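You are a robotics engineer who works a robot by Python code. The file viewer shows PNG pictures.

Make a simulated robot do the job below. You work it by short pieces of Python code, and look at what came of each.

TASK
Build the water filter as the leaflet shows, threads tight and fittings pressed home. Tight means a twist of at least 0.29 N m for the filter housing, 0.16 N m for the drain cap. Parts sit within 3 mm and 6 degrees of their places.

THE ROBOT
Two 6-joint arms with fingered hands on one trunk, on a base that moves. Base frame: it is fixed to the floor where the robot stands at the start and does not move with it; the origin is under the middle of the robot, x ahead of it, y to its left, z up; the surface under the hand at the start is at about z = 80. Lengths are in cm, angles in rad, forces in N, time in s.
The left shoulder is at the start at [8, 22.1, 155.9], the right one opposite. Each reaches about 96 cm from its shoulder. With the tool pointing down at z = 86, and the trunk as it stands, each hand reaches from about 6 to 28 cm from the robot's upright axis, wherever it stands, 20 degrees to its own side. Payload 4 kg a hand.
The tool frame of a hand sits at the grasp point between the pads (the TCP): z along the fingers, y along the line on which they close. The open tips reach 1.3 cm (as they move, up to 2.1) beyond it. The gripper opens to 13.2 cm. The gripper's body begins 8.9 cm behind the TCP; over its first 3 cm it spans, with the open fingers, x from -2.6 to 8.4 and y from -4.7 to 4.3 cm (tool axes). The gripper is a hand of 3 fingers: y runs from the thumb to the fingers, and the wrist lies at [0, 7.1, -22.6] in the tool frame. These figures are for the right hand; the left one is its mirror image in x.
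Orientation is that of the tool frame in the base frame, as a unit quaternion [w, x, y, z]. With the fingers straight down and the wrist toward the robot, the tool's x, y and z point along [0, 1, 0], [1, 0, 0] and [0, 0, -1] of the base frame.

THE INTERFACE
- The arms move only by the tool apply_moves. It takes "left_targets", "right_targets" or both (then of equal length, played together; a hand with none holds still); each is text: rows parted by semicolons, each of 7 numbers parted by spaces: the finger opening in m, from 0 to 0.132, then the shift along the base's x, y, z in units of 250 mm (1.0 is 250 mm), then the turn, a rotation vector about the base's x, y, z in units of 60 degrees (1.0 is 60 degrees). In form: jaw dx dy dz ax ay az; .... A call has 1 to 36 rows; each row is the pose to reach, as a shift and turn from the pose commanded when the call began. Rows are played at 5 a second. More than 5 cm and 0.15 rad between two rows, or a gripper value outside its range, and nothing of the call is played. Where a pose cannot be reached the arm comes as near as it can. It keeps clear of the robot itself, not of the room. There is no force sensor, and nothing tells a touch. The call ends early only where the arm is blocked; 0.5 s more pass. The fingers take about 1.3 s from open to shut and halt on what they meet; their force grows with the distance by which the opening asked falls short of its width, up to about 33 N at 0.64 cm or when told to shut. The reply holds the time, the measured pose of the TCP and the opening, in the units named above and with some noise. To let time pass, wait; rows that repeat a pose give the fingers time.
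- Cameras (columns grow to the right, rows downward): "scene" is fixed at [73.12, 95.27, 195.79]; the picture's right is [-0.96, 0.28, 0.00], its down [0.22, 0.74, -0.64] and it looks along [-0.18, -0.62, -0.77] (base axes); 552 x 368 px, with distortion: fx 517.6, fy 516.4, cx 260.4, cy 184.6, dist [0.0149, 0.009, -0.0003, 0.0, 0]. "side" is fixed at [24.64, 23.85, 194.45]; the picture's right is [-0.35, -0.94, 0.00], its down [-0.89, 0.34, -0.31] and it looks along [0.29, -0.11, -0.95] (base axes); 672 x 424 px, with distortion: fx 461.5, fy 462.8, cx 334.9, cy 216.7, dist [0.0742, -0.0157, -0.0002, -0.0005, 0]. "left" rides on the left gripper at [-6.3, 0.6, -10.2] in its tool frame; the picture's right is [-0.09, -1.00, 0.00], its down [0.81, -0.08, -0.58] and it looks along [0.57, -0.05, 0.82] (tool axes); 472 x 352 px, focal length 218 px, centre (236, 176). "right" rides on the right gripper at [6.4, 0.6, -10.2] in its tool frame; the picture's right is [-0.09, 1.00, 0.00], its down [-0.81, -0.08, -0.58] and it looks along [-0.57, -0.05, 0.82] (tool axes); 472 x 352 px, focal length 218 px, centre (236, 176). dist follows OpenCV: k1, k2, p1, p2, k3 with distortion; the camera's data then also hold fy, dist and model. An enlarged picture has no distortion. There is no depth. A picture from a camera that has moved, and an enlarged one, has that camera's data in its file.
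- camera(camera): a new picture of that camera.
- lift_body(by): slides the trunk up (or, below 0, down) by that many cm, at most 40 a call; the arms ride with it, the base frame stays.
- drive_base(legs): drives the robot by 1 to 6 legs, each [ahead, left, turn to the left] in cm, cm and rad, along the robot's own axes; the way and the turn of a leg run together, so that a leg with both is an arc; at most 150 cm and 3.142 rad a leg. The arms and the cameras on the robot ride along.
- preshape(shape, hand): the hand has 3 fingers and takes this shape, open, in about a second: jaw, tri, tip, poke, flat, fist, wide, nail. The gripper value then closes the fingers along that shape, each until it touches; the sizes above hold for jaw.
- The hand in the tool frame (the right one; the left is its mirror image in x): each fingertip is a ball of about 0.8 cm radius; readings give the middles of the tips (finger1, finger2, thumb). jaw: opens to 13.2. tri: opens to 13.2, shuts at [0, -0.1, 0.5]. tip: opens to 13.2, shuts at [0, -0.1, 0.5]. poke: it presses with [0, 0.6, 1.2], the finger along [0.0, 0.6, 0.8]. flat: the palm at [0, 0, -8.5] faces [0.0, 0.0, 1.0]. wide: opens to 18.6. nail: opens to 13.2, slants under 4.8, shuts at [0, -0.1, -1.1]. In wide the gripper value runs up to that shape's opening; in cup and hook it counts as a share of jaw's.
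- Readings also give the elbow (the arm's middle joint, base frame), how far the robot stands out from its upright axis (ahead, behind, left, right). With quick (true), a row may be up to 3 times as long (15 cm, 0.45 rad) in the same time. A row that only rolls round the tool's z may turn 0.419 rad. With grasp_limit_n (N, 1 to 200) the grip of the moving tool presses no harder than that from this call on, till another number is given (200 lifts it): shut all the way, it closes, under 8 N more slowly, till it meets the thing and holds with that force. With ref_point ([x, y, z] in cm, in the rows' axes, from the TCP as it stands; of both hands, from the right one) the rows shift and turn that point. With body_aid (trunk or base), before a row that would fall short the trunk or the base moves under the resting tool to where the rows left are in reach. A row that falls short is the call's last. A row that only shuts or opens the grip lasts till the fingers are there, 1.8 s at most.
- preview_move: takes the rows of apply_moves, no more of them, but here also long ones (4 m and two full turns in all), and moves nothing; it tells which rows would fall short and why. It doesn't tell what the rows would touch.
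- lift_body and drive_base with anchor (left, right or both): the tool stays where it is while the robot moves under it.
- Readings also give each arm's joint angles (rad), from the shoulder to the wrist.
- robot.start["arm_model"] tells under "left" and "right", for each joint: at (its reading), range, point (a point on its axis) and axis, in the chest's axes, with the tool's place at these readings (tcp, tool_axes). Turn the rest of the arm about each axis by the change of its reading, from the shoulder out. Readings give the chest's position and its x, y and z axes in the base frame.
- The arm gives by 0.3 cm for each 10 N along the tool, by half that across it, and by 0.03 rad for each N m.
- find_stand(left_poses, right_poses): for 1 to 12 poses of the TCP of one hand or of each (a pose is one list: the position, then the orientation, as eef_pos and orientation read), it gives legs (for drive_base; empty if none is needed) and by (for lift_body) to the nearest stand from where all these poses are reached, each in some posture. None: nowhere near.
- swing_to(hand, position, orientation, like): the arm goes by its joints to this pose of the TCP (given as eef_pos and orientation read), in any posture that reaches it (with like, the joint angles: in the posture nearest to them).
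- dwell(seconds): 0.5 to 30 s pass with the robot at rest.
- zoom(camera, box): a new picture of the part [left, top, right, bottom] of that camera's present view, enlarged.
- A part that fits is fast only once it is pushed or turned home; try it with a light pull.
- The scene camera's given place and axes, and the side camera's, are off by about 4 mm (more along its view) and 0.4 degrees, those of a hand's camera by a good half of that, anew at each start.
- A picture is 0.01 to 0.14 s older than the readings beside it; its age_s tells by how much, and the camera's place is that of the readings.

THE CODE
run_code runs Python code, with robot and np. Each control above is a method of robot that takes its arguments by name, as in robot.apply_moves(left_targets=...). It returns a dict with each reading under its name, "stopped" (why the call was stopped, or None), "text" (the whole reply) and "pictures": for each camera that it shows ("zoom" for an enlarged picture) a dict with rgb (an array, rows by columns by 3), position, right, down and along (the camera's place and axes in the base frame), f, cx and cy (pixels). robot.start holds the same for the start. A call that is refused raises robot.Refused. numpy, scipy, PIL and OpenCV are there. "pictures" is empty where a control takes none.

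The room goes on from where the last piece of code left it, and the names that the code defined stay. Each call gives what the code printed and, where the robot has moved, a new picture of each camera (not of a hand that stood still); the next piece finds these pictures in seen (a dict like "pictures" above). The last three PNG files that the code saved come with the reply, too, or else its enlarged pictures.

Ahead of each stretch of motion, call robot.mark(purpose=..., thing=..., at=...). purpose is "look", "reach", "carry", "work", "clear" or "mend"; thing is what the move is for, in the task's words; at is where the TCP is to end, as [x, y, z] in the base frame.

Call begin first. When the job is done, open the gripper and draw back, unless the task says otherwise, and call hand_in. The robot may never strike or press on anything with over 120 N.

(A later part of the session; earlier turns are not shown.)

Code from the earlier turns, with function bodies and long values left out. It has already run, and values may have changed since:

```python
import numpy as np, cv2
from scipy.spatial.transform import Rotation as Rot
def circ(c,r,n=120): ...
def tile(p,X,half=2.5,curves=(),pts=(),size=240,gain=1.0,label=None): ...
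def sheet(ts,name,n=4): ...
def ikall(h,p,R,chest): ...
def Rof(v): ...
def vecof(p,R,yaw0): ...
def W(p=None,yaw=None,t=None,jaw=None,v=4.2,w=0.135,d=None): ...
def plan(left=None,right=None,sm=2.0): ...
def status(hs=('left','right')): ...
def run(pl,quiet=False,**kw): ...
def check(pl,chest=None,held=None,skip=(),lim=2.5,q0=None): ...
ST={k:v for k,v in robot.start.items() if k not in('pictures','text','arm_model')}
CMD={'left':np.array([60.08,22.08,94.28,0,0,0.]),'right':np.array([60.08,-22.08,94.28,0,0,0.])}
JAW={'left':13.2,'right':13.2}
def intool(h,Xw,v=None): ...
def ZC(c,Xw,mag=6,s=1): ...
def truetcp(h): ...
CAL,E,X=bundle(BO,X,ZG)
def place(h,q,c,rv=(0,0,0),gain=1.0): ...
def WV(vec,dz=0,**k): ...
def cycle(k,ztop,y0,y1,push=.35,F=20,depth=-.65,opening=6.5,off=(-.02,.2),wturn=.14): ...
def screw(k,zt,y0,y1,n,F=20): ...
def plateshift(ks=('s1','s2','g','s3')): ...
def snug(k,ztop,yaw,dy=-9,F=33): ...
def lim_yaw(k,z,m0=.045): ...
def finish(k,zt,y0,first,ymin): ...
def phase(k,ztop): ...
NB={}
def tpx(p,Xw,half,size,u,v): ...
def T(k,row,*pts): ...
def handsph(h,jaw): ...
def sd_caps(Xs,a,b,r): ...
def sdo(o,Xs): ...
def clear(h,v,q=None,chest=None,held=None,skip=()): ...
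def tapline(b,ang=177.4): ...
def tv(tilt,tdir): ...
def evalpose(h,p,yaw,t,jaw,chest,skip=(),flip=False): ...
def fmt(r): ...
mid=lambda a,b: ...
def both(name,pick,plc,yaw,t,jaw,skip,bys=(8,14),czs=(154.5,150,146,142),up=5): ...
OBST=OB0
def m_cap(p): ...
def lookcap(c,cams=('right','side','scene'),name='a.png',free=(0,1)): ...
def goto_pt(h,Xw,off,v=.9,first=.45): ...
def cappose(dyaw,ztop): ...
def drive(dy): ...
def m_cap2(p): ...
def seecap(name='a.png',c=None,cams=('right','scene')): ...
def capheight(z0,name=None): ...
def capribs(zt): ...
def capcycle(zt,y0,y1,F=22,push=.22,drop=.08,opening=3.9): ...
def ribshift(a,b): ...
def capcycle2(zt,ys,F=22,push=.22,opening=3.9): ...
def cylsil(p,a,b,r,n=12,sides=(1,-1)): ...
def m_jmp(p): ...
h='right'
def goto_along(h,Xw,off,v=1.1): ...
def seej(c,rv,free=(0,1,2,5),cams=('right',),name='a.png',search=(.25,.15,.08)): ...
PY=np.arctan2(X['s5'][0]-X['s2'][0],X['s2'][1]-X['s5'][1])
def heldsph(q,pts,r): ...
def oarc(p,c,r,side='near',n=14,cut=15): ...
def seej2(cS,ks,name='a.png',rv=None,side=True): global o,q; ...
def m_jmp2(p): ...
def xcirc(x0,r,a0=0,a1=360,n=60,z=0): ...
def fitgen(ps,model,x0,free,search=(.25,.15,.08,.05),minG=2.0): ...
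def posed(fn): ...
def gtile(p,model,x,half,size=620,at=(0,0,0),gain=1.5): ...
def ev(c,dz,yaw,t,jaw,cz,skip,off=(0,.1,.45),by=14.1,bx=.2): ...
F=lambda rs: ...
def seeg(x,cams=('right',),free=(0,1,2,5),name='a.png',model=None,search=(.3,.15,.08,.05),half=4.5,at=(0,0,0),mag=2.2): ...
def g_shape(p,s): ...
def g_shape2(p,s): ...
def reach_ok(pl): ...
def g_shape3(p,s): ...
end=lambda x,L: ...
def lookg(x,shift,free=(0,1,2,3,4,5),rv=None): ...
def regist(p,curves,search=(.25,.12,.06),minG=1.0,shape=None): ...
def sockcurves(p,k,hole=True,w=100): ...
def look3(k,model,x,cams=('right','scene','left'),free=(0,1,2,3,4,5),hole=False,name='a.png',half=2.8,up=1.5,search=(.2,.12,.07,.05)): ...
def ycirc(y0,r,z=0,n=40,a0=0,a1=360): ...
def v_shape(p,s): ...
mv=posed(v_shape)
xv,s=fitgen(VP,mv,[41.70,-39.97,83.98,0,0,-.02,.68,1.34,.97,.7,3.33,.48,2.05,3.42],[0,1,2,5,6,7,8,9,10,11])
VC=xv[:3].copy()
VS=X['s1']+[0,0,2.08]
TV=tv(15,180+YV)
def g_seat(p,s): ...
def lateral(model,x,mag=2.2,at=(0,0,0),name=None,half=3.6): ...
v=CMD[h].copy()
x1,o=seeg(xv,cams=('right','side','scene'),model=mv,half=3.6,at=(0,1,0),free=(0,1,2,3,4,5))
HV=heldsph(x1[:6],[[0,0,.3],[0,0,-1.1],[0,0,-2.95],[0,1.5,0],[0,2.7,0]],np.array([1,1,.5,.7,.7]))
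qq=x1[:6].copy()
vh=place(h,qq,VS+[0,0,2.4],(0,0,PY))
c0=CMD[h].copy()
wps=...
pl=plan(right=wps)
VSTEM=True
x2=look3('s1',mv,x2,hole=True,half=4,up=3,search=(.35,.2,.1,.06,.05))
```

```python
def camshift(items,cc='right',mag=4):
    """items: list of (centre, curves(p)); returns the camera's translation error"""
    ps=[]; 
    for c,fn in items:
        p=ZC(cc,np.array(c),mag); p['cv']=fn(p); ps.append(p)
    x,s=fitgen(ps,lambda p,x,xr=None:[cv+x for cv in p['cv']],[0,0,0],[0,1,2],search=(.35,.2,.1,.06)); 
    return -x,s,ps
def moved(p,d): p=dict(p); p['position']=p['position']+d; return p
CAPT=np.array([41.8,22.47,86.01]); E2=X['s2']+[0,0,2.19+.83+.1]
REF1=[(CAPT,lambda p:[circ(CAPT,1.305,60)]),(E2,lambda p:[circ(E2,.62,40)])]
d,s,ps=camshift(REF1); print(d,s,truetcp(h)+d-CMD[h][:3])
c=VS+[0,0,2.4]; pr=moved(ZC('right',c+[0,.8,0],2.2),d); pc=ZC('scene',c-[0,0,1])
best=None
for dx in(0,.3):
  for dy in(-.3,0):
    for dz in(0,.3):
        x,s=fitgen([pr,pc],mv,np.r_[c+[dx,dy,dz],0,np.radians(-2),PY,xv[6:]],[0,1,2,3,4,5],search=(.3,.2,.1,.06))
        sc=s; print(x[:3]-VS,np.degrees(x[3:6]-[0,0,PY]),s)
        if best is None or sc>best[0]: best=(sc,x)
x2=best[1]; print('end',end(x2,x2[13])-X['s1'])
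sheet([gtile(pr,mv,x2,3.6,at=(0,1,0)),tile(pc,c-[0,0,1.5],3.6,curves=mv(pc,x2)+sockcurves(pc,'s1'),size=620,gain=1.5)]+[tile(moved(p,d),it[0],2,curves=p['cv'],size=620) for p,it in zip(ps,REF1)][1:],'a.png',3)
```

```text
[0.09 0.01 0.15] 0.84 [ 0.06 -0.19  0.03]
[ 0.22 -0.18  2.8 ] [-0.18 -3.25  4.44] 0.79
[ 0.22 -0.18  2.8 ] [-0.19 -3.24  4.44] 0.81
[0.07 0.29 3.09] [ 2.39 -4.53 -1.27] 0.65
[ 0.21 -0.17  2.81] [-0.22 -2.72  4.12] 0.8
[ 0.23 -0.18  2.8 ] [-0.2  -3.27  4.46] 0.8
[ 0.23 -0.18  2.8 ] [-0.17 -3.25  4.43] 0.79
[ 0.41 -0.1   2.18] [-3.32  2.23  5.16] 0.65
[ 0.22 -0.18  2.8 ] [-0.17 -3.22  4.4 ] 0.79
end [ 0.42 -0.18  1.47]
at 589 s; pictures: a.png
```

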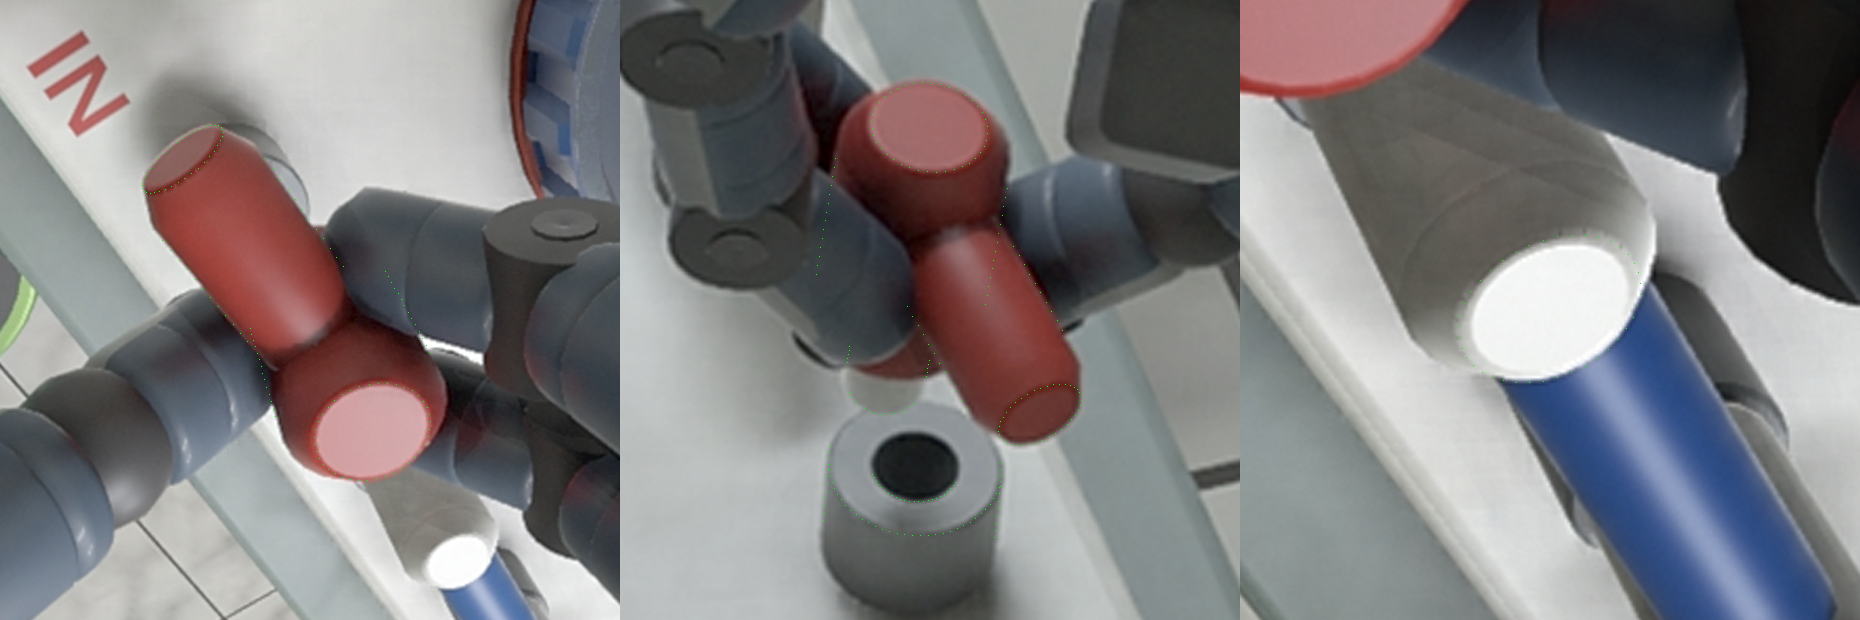

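```python
p=ZC('side',x2[:3]+[0,1.5,0]); pl_=ZC('left',x2[:3],2)
sheet([gtile(p,mv,x2,5,at=(0,1.5,0)),gtile(pl_,mv,x2,14)],'a.png',2)
```

```text
at 589 s; pictures: a.png
```

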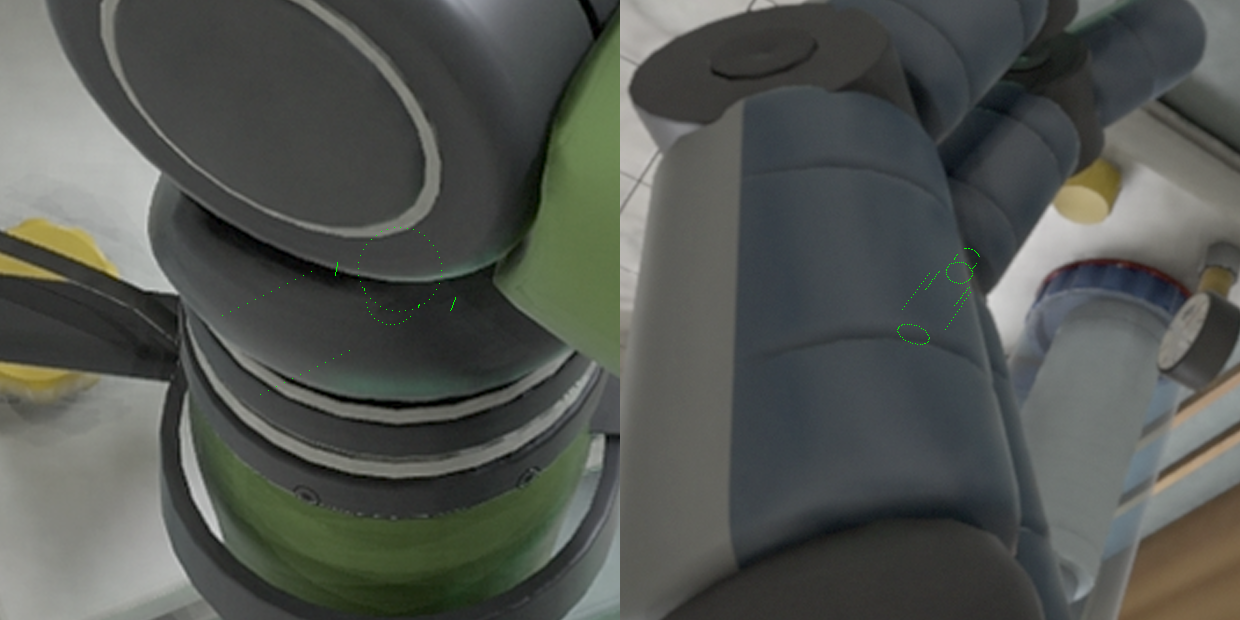

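```python
REF1=[(CAPT,lambda p:[circ(CAPT,1.305,60)]),(E2,lambda p:[circ(E2,.55,40)])]
def seev(x,sc=1.02,name='a.png'):
    d,s,_=camshift(REF1); pr=moved(ZC('right',x[:3]+[0,.8,0],2.2),d); pc=ZC('scene',x[:3]-[0,0,1])
    def vs(p,s):
        cp=p['position']; D=np.linalg.norm(cp); o=v_shape(p,s); del o[1:3]
        if D>20 and VSTEM: o=o[:-3]+o[-1:]+[oarc(p,[0,0,-s[6]],.9,n=8,cut=45)]
        return [c*sc for c in o] if D<20 else o
    m=posed(vs); x,s2=fitgen([pr,pc],m,x,[0,1,2,3,4,5],search=(.25,.15,.1,.06))
    vt=np.r_[truetcp(h)+d,CMD[h][3:]]; a=intool(h,x[:3],vt); u=Rot.from_rotvec(x[3:6]).apply([0,0,1])@Rof(vt)
    print('cam',d,s,'origin',x[:3]-VS,np.degrees(x[3:6]-[0,0,PY]),s2,'end',end(x,x[13])-X['s1'],'axis at tips',a+u*(.4-a[2])/u[2],'tcp-cmd',vt[:3]-CMD[h][:3])
    sheet([gtile(pr,m,x,3.6,at=(0,1,0)),tile(pc,x[:3]-[0,0,1.5],3.6,curves=m(pc,x)+sockcurves(pc,'s1'),size=620,gain=1.5)],name,2); return x
for sc in(1.0,1.02): x3=seev(x2,sc)
print(ST['right_fingertips'])
```

```text
cam [0.09 0.01 0.13] 0.87 origin [ 0.23 -0.16  2.83] [-0.11 -3.31  4.53] 0.87 end [ 0.43 -0.15  1.5 ] axis at tips [-0.03  0.17  0.4 ] tcp-cmd [ 0.06 -0.19  0.01]
cam [0.09 0.01 0.13] 0.88 origin [ 0.2  -0.24  2.72] [-0.08 -3.26  4.45] 0.82 end [ 0.39 -0.24  1.39] axis at tips [-0.12  0.16  0.4 ] tcp-cmd [ 0.06 -0.19  0.01]
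[[1.21, 0.84, 0.5], [-1.18, 1.32, 0.35], [0.04, -1.42, 0.16]]
at 589 s; pictures: a.png
```

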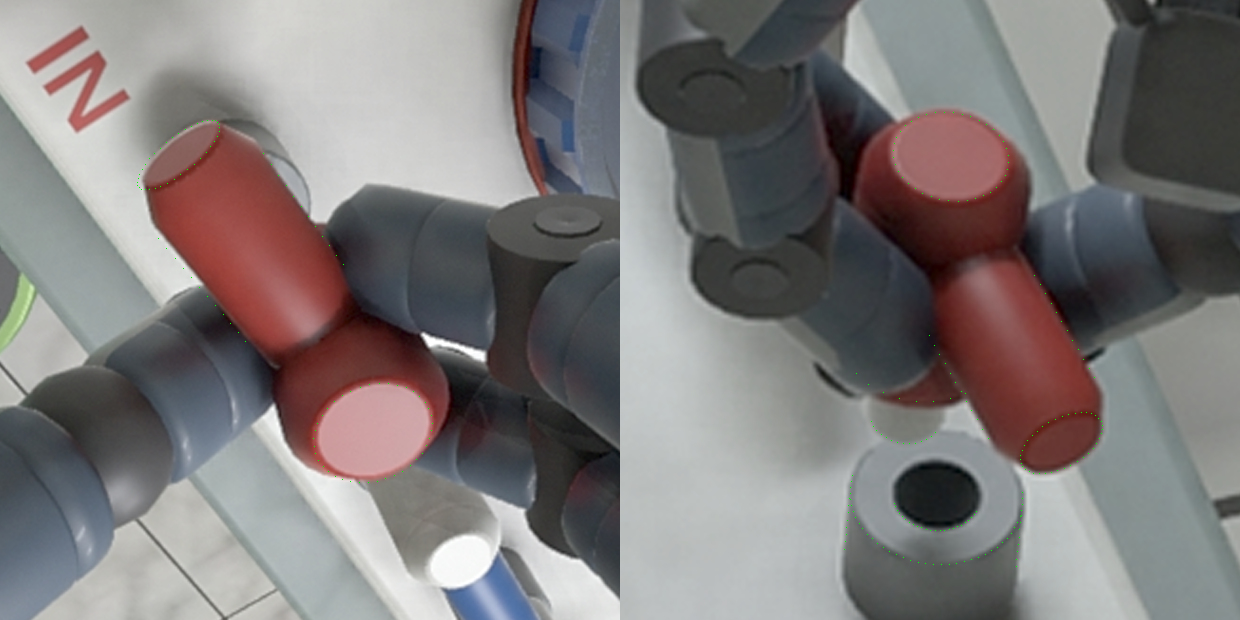

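```python
v=place(h,x3[:6],X['s1']+[.03,.1,3.42+.38],(0,0,PY)); pl=plan(right=[WV(v,.35,v=.6,w=.06),WV(v,v=.5)],sm=1); check(pl,skip=('s1',)); assert reach_ok(pl); run(pl)
x3=seev(np.r_[X['s1']+[.03,.1,3.8],0,0,PY,xv[6:]]); print(ST['right_fingertips'])
```

```text
right rows 4 ikerr 0.00 margin 0.20 (row 0 joint 4) maxdq 0.03 qend [-0.64  0.11  1.42  0.45 -1.79  1.14] {'H1': (2.2, 0, 4)}
arm-arm 19.5
right cmd [ 39.02  17.64  89.41 -26.15  -6.04  -9.14] err [-0.04 -0.11  0.02 -0.04  0.18  0.08] grip 1.51 q [-0.64  0.1   1.45  0.45 -1.79  1.15]
t 590.5 chest [0.24, 14.07, 154.49]
cam [0.03 0.05 0.04] 0.84 origin [-0.12  0.05  1.72] [-0.02 -0.56  0.4 ] 0.8 end [-0.08  0.05  0.38] axis at tips [-0.15  0.15  0.4 ] tcp-cmd [-0.07 -0.23  0.08]
[[1.21, 0.84, 0.5], [-1.18, 1.32, 0.35], [0.04, -1.42, 0.16]]
at 590 s; pictures: scene, right, side, a.png
```

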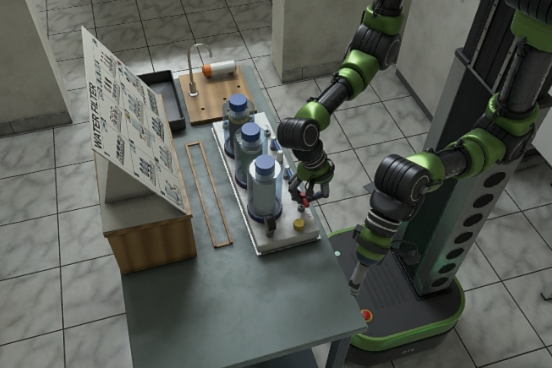

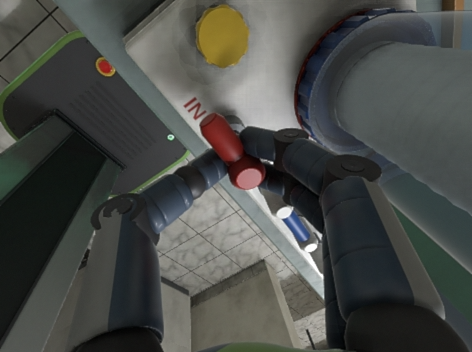

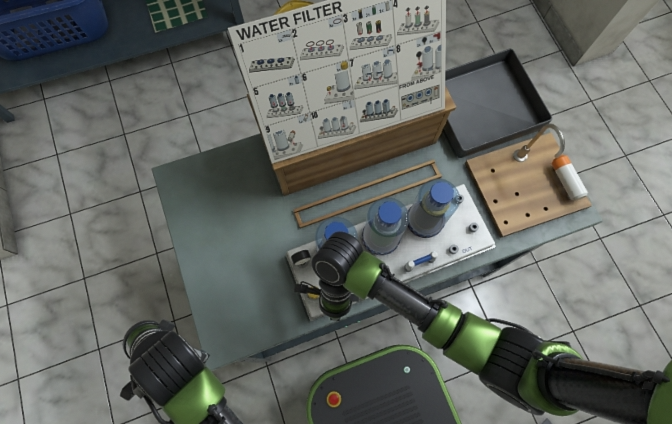

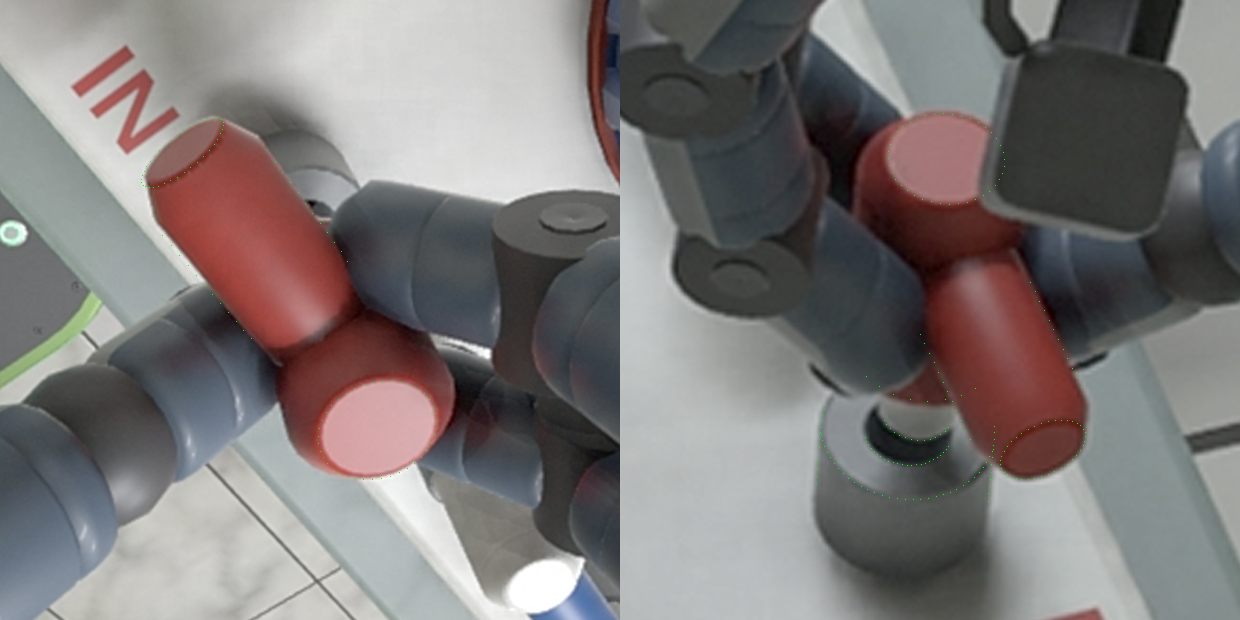

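```python
robot.mark(purpose='work',thing='valve',at=list(np.round(CMD[h][:3]-[0,0,1.75],1)))
run(plan(right=[W(d=[.09,-.04,-.25],v=.3),W(d=[0,0,-.65],v=.4)],sm=1)); VSTEM=False
x3[:3]+=[.09,-.04,-.9]; x3=seev(x3); print(ST['right_fingertips'])
```

```text
right cmd [ 39.11  17.6   88.51 -26.15  -6.04  -9.14] err [-0.08 -0.02  0.18 -0.04  0.15 -0.08] grip 1.48 q [-0.64  0.11  1.41  0.45 -1.77  1.13]
t 591.8 chest [0.24, 14.05, 154.49]
cam [-0.02  0.03 -0.05] 0.81 origin [-0.01  0.11  0.89] [-0.41 -0.66  0.3 ] 0.82 end [ 0.03  0.08 -0.45] axis at tips [-0.1   0.13  0.4 ] tcp-cmd [-0.06 -0.18  0.07]
[[1.21, 0.84, 0.5], [-1.18, 1.32, 0.35], [0.04, -1.42, 0.16]]
at 592 s; pictures: scene, right, side, a.png
```

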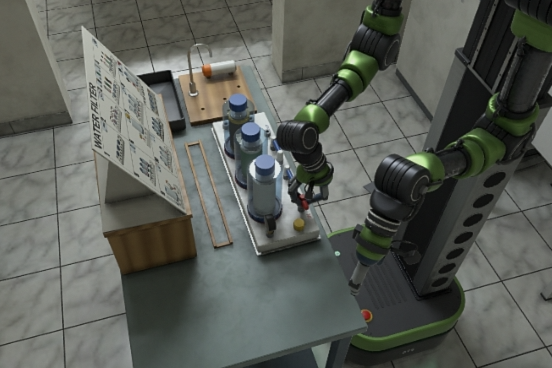

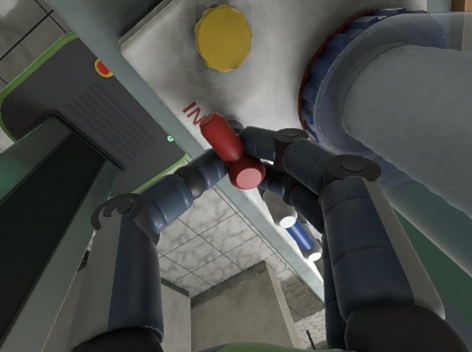

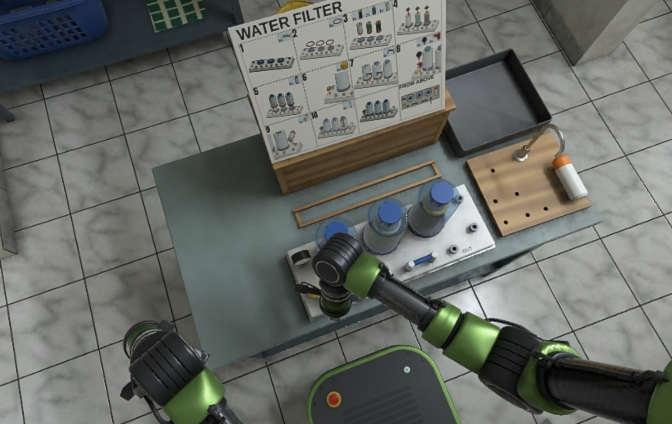

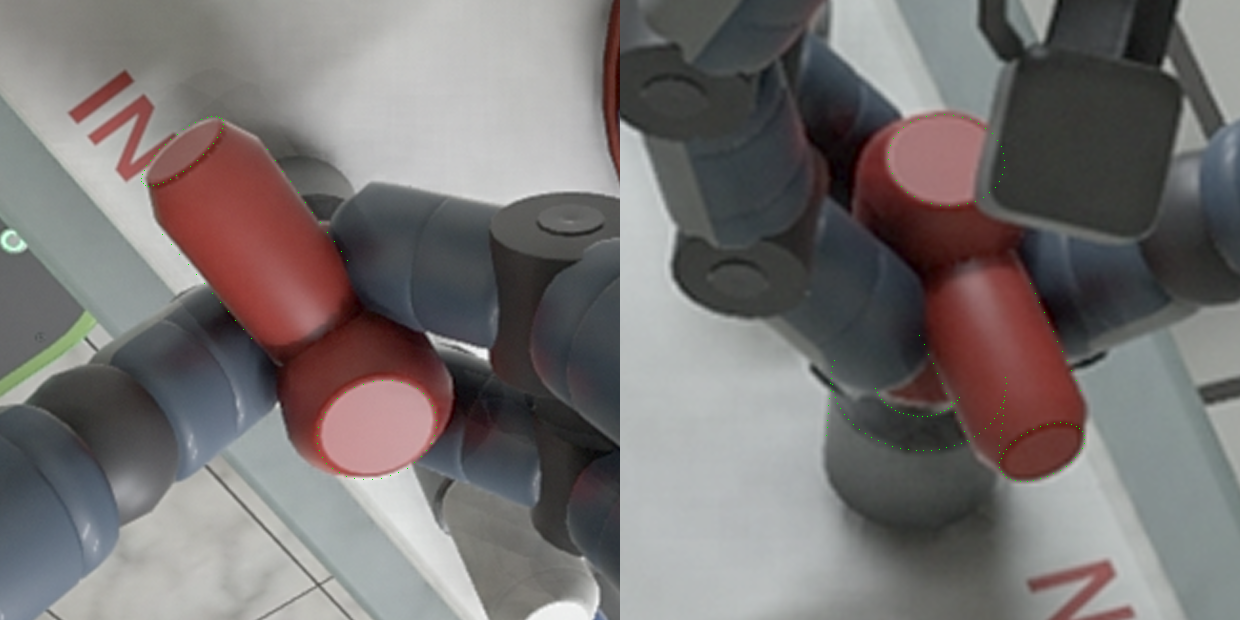

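```python
run(plan(right=[W(d=[0,-.04,-1.45],v=.4)],sm=1))
x3[:3]+=[0,-.05,-.82]; x3=seev(x3); print(ST['right_fingertips'])
```

```text
right cmd [ 39.11  17.56  87.06 -26.15  -6.04  -9.14] err [ 0.03  0.02  0.66 -0.04  0.27 -0.27] grip 1.53 q [-0.63  0.11  1.38  0.45 -1.74  1.12]
t 593.2 chest [0.01, 14.16, 154.46]
cam [ 0.06 -0.2  -0.15] 0.76 origin [-0.02 -0.02  0.01] [-0.54 -0.12  0.25] 0.83 end [-0.01 -0.06 -1.33] axis at tips [-0.11  0.18  0.4 ] tcp-cmd [-0.1  -0.24  0.62]
[[1.21, 0.84, 0.5], [-1.18, 1.32, 0.35], [0.06, -1.35, 0.2]]
at 593 s; pictures: scene, right, side, a.png
```

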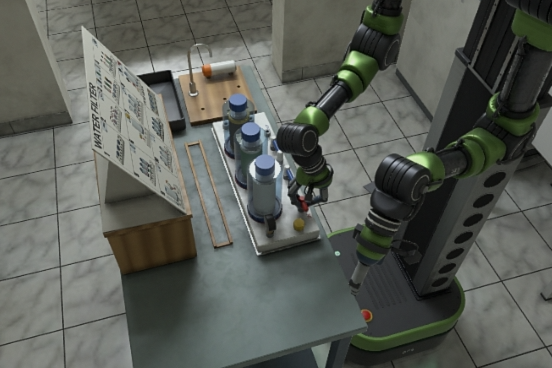

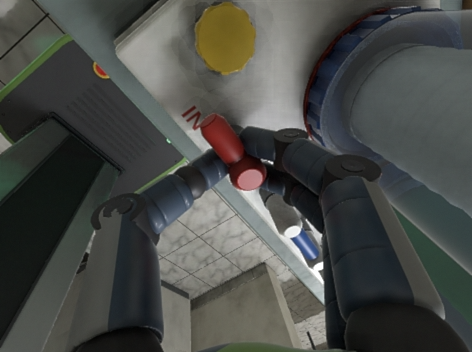

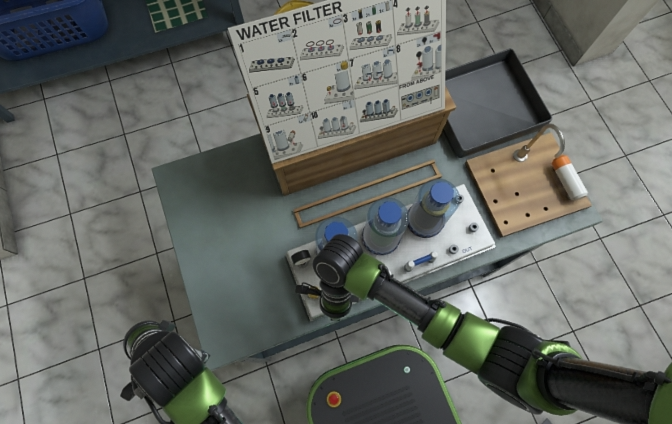

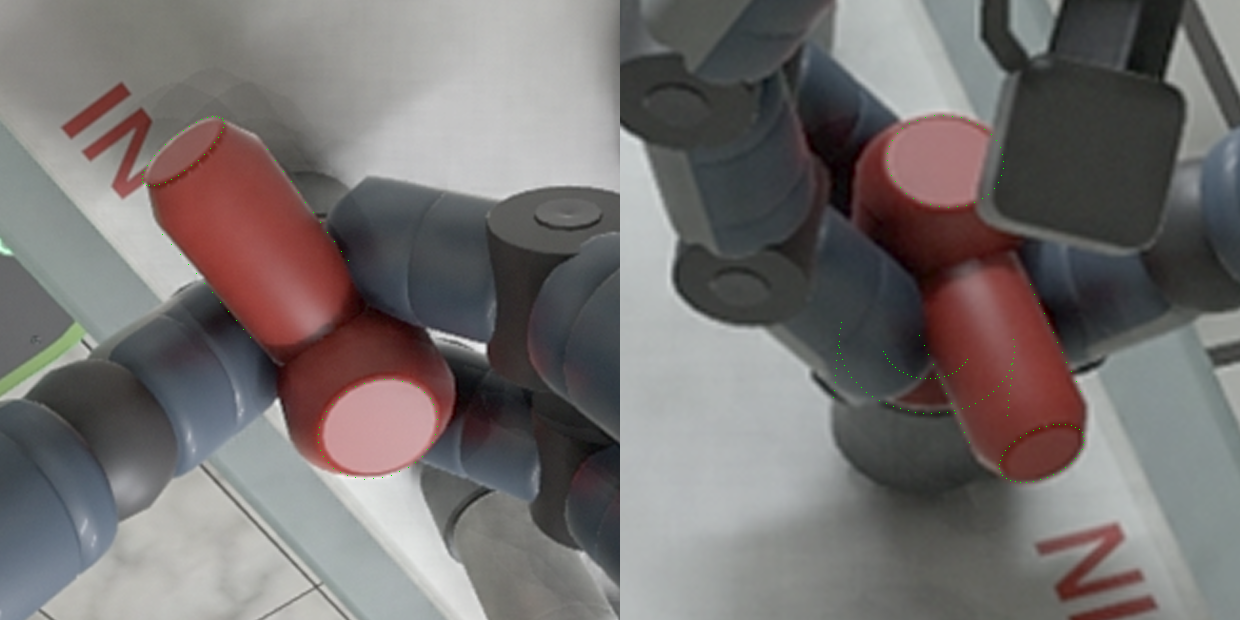

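```python
run(plan(right=[W(d=[0,0,.9],v=.5)],sm=1))
x3=seev(x3,name='b.png')
c=np.array([46.5,-47.5,84.5]); PP=[ZC('side',c),ZC('scene',c),NB['post'][2]]
sheet([tile(p,c,7.5,size=620,gain=1.4) for p in PP],'a.png',3)
c=np.array([54,-40.7,91]); TP=[ZC('side',c,4),ZC('scene',c,4),NB['tap'][2]]
sheet([tile(p,c,11,size=620,gain=1.4) for p in TP],'c.png',3)
```

```text
right cmd [ 39.11  17.56  87.96 -26.15  -6.04  -9.14] err [ 0.06 -0.05 -0.15 -0.1   0.34  0.06] grip 1.48 q [-0.64  0.11  1.39  0.45 -1.75  1.12]
t 594.1 chest [0.27, 14.24, 154.47]
cam [-0.04 -0.15 -0.07] 0.8 origin [-0.   -0.03  0.02] [-0.82 -0.29  0.36] 0.81 end [ 0.02 -0.08 -1.32] axis at tips [-0.15  0.13  0.4 ] tcp-cmd [-0.03 -0.23 -0.18]
at 594 s; pictures: scene, side, b.png, a.png, c.png
```

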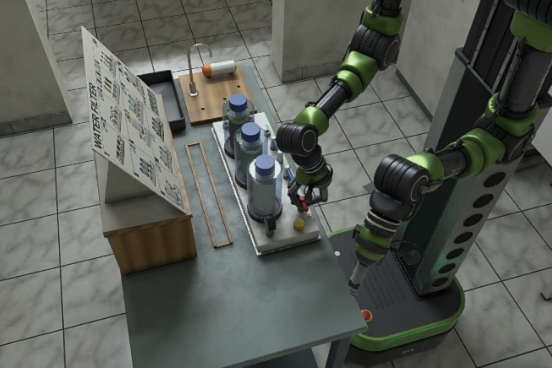

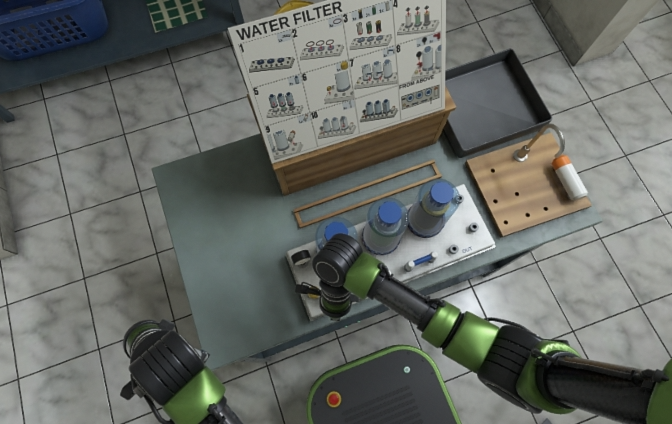

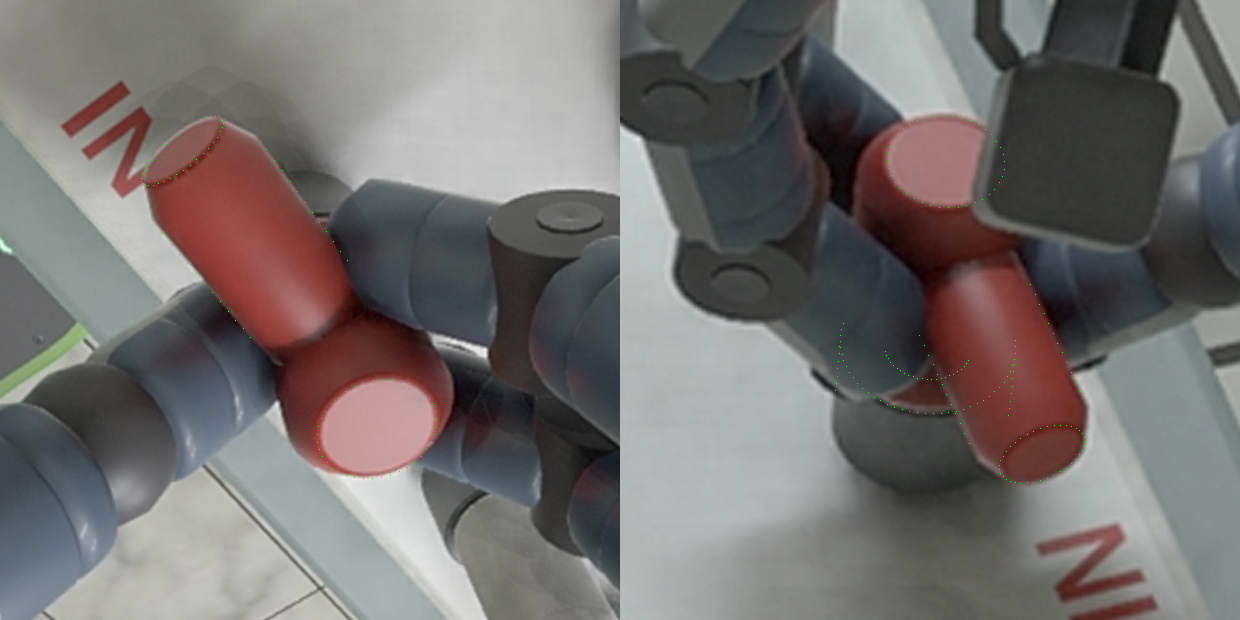

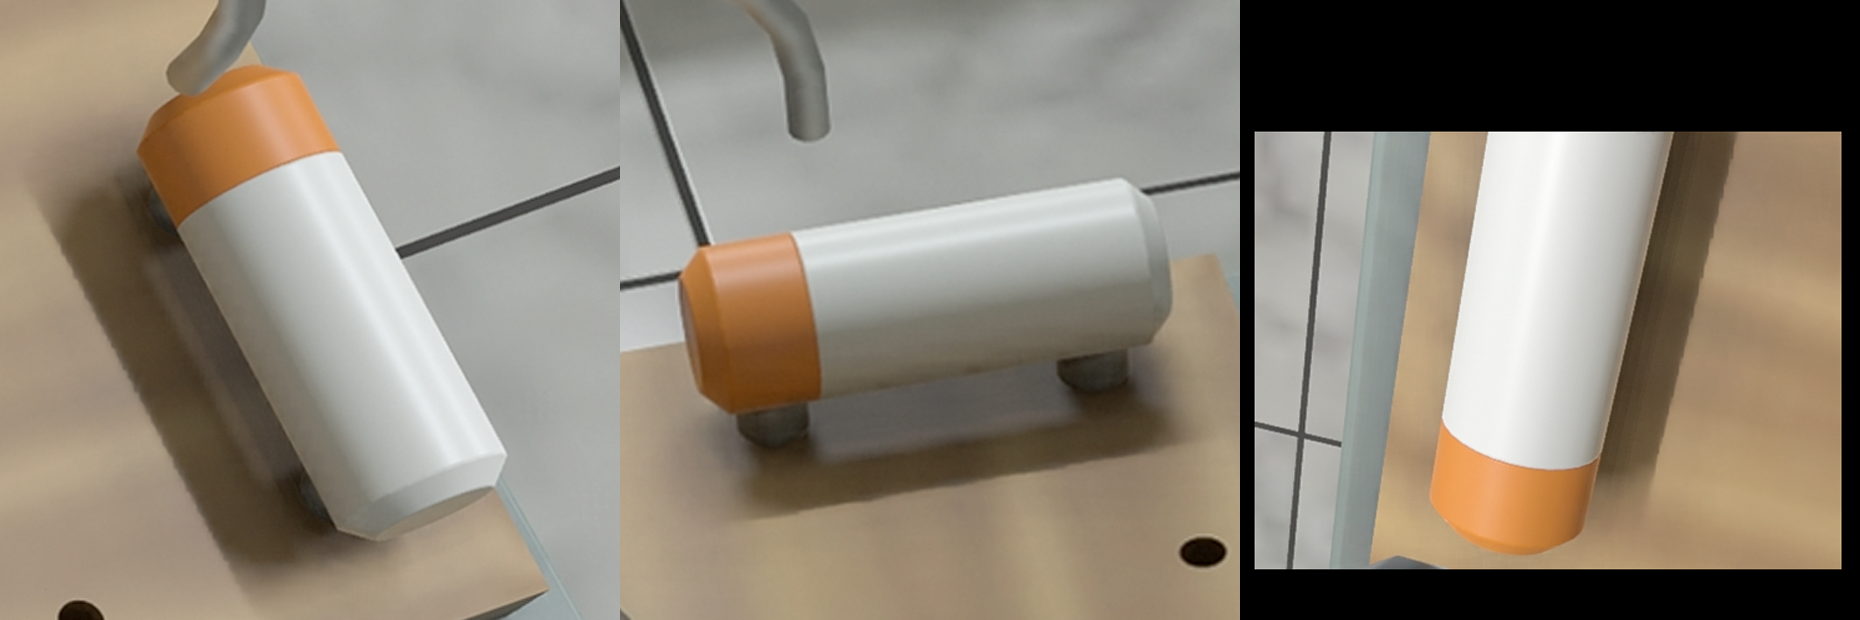

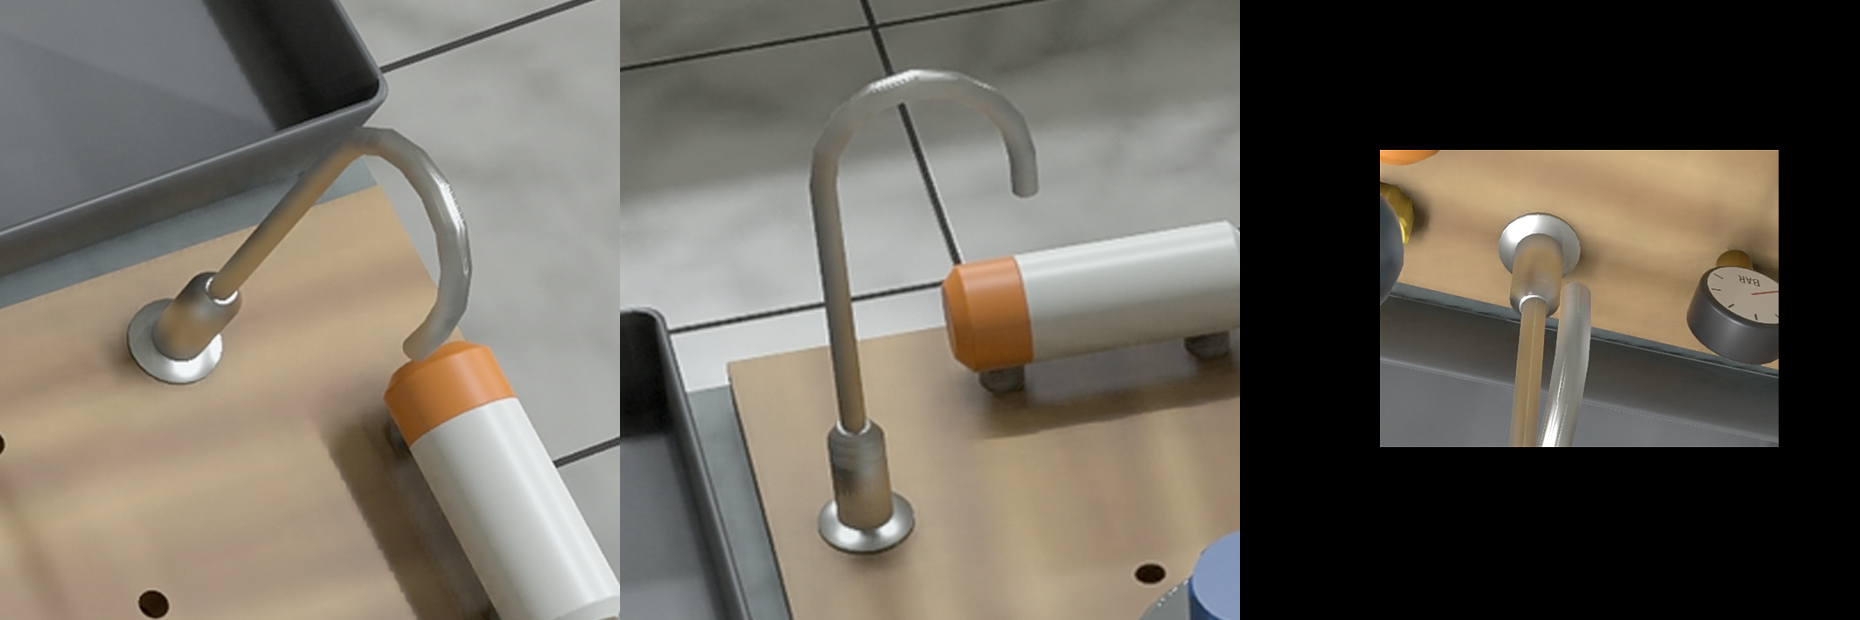

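```python
PSTEM=False
def p_shape(p,s):
    r,xb,xe,re,xc,rf,zf,xf=s[:8]; cp=p['position']; D=np.linalg.norm(cp); a=np.degrees(np.arctan2(cp[2],cp[1])); w=np.degrees(np.arccos(r/np.hypot(cp[1],cp[2])))
    o=cylsil(p,[-4.7,0,0],[4.7,0,0],r,30)+[xcirc(xb,r,a-w+12,a+w-12,30)]
    for sg in(1,-1):
        if cp[0]*sg>xe+.12*D: o.append(xcirc(sg*xe,re,n=40))
        elif cp[0]*sg>-.55*D: o.append(xcirc(sg*xe,re,a-55,a+55,16))
        else: o.append(xcirc(sg*xc,r,a-40,a+40,16))
    if cp[1]>60:
        for sg in(1,-1): o+=[oarc(p,[sg*xf,0,-zf],rf,n=16,cut=15)]
    return o
mp=posed(p_shape)
xp,s=fitgen(PP,mp,[46.45,-47.53,84.95,0,0,-.015,2.05,2.9,5.55,1.5,5.0,.85,2.95,4.0],[0,1,2,5,6,7,8,9,11,12,13],search=(.5,.3,.15,.08,.05)); print(np.round(xp,3),np.degrees(xp[5]),s)
sheet([gtile(p,mp,xp,7,size=620,gain=1.3) for p in PP],'a.png',3)
```

```text
[ 46.56 -47.55  84.89   0.     0.    -0.02   2.     2.98   5.79   1.39   5.     0.75   3.21   3.97] -1.179258207591483 0.94
at 594 s; pictures: a.png
```

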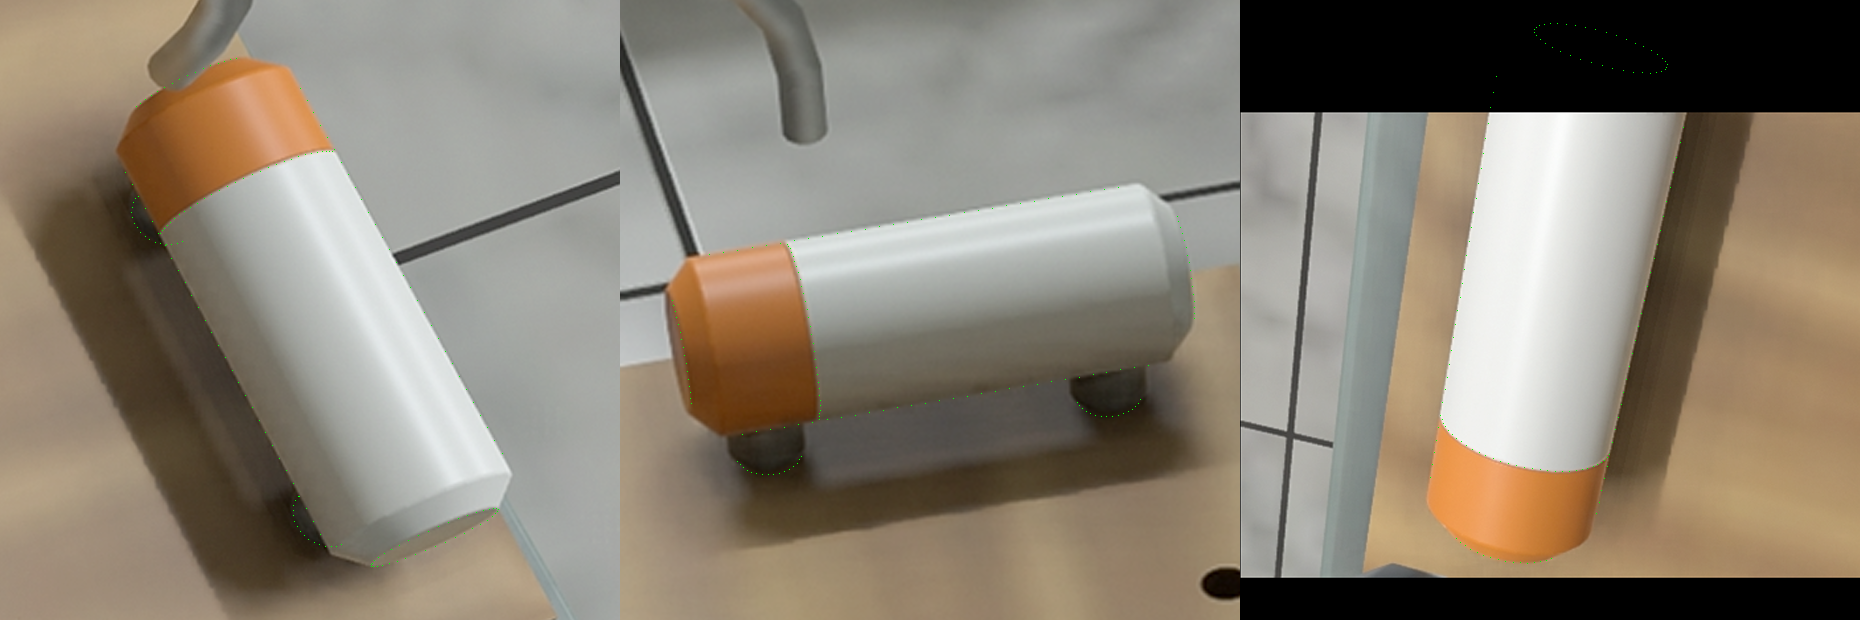

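```python
OBST['V']=('line',[VS+[0,0,.4],VS,VS+[0,3,0]],1.0)
PC=xp[:3].copy(); PS=mid('rf','rb')+[0,0,2.93]
offP=np.array([0,.05,.3])
for by in(14.1,0):
  for cz in(154.4,151,147):
    for yaw in(90,-90):
        s='by %d cz %.0f yaw %3d'%(by,cz,yaw)
        for t in((22,0),(22,-10),(22,-20),(10,-10),(10,-20)):
            a=[ev(PC,dz,yaw,t,5.2,cz,('post',),offP,by) for dz in(0,5)]; b=[ev(PS,dz,yaw+2,t,5.2,cz,('post','rf','rb'),offP,by) for dz in(0,2.4)]
            s+=' | %s: %s %s %s'%(t,F(a),F(b),'     ' if b[0] is None else '%4.1f'%b[0][1])+('     ' if a[0] is None else '%4.1f '%a[0][1])
        print(s)
```

```text
by 14 cz 154 yaw  90 | (22, 0):  --  0.53  0.9      | (22, -10): 0.29 0.68  1.1 5.5  | (22, -20): 0.46 0.86  1.4 6.0  | (10, -10): 0.60 0.69  0.2 4.8  | (10, -20): 0.70 0.84  0.4 5.6 
by 14 cz 154 yaw -90 | (22, 0):  --  0.01  1.2      | (22, -10):  --  0.05  1.5      | (22, -20):  --  0.10  1.7      | (10, -10):  --  0.15  0.6      | (10, -20):  --  0.22  0.9     
by 14 cz 151 yaw  90 | (22, 0): 0.31 0.44  0.9 5.2  | (22, -10): 0.55 0.58  1.1 5.5  | (22, -20): 0.59 0.76  1.4 6.0  | (10, -10): 0.75 0.60  0.2 4.8  | (10, -20): 0.73 0.74  0.4 5.6 
by 14 cz 151 yaw -90 | (22, 0):  --  -0.05  1.2      | (22, -10):  --  -0.01  1.5      | (22, -20):  --  0.05  1.7      | (10, -10):  --  0.08  0.6      | (10, -20):  --  0.16  0.9     
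by 14 cz 147 yaw  90 | (22, 0): 0.58 0.33  0.9 5.2  | (22, -10): 0.63 0.47  1.1 5.5  | (22, -20): 0.60 0.65  1.4 6.0  | (10, -10): 0.71 0.50  0.2 4.8  | (10, -20): 0.71 0.63  0.4 5.6 
by 14 cz 147 yaw -90 | (22, 0):  --  -0.12  1.2      | (22, -10):  --  -0.07  1.5      | (22, -20):  --  -0.01  1.7      | (10, -10):  --  0.00  0.6      | (10, -20):  --  0.08  0.9     
by 0 cz 154 yaw  90 | (22, 0): 0.67 0.42  0.9 5.2  | (22, -10): 0.78 0.57  1.1 5.5  | (22, -20): 0.84 0.75  1.4 6.0  | (10, -10): 0.85 0.49  0.2 4.8  | (10, -20): 1.01 0.64  0.4 5.6 
by 0 cz 154 yaw -90 | (22, 0):  --  0.21  1.2      | (22, -10):  --  0.28  1.5      | (22, -20):  --  0.36  1.7      | (10, -10): 0.09 0.38  0.6 5.6  | (10, -20): 0.13 0.49  0.9 6.5 
by 0 cz 151 yaw  90 | (22, 0): 0.57 0.32  0.9 5.2  | (22, -10): 0.68 0.47  1.1 5.5  | (22, -20): 0.82 0.66  1.4 6.0  | (10, -10): 0.76 0.41  0.2 4.8  | (10, -20): 0.92 0.56  0.4 5.6 
by 0 cz 151 yaw -90 | (22, 0):  --  0.16  1.2      | (22, -10): -0.05 0.23  1.5 6.2  | (22, -20): -0.03 0.32  1.7 6.8  | (10, -10): 0.01 0.32  0.6 5.6  | (10, -20): 0.05 0.43  0.9 6.5 
by 0 cz 147 yaw  90 | (22, 0): 0.45 0.21  0.9 5.2  | (22, -10): 0.57 0.36  1.1 5.5  | (22, -20): 0.70 0.55  1.4 6.0  | (10, -10): 0.65 0.31  0.2 4.8  | (10, -20): 0.80 0.47  0.4 5.6 
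by 0 cz 147 yaw -90 | (22, 0): -0.16 0.10  1.2 5.6  | (22, -10): -0.14 0.18  1.5 6.2  | (22, -20): -0.11 0.27  1.7 6.8  | (10, -10): -0.08 0.24  0.6 5.6  | (10, -20): -0.03 0.36  0.9 6.5
at 594 s; pictures: none, as the robot has not moved
```

```python
TB=np.array([57.17,-40.8,81.99]); TS=X['s6']+[0,0,.03]
def tapobs(b,ang):
    return {'tap':('cyl',b[:2],1.1,b[2],b[2]+4.6),'tapf':('cyl',b[:2],1.8,b[2],b[2]+.5),'hook':('line',tapline(b,ang),.55)}
POSTS=('line',[PS+[-3.9,0,0],PS+[3.9,0,0]],2.05)
def Rlean(th,ph,sg,roll=0):
    th,ph=np.radians([th,ph]); z=-np.array([np.sin(th)*np.cos(ph),np.sin(th)*np.sin(ph),np.cos(th)]); y=sg*np.array([-np.sin(ph),np.cos(ph),0]); R=np.c_[np.cross(y,z),y,z]
    return R@Rot.from_euler('z',roll,degrees=True).as_matrix()
def evtap(th,ph,sg,gh,by,cz,jaw=3.2,bx=.2,roll=0):
    global OBST
    keep=OBST; out=[]
    try:
        for b,ang,dph,ups in((TB,177.4,0,(0,4)),(TS,181.1,3.7,(0,2.3))):
            R=Rlean(th,ph+dph,sg,roll); ms=[]; cl=None
            OBST={k:v for k,v in keep.items() if k not in('post','tap','tapf','hook','rf','rb')}; OBST['P']=POSTS; OBST['hook']=tapobs(b,ang)['hook']; OBST['hook']=('line',[b+[0,0,gh+3.5]]+OBST['hook'][1][1:],.55)
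            for up in ups:
                p=b+[0,0,gh+up]-R@np.array([0,.05,.35]); so=[(q,m) for q,m in ikall(h,p,R,[bx,by,cz]) if q[4]<0 or FLIP]
                if not so: return None
                q,m=so[0]; ms.append(min(m,q[2]-.25))
                if up==0:
                    v=np.r_[vecof(p,R,90),jaw]; c,_=clear(h,v,q,np.array([bx,by,cz]),skip=('s6',)); k=min(c,key=lambda k:c[k][0]); cl=(round(float(c[k][0]),1),k,c[k][1])
            out.append((round(float(min(ms)),2),cl,np.round(q,2)))
    finally: OBST=keep
    return out
FLIP=True
import time; t0=time.time(); print(evtap(55,180,-1,2.6,14.1,150),time.time()-t0); print(vecof(np.zeros(3),Rlean(55,180,-1),90))
```

```text
[(0.8, (0.6, 'board', 0), array([ 0.7 ,  0.1 ,  1.24, -0.37, -0.25, -1.59])), (0.53, (1.1, 'hook', 31), array([-0.08, -0.62,  1.89, -1.22, -0.77, -0.46]))] 0.16832184791564941
[  0.   0.   0.  90.  -0. -55.]
at 594 s; pictures: none, as the robot has not moved
```

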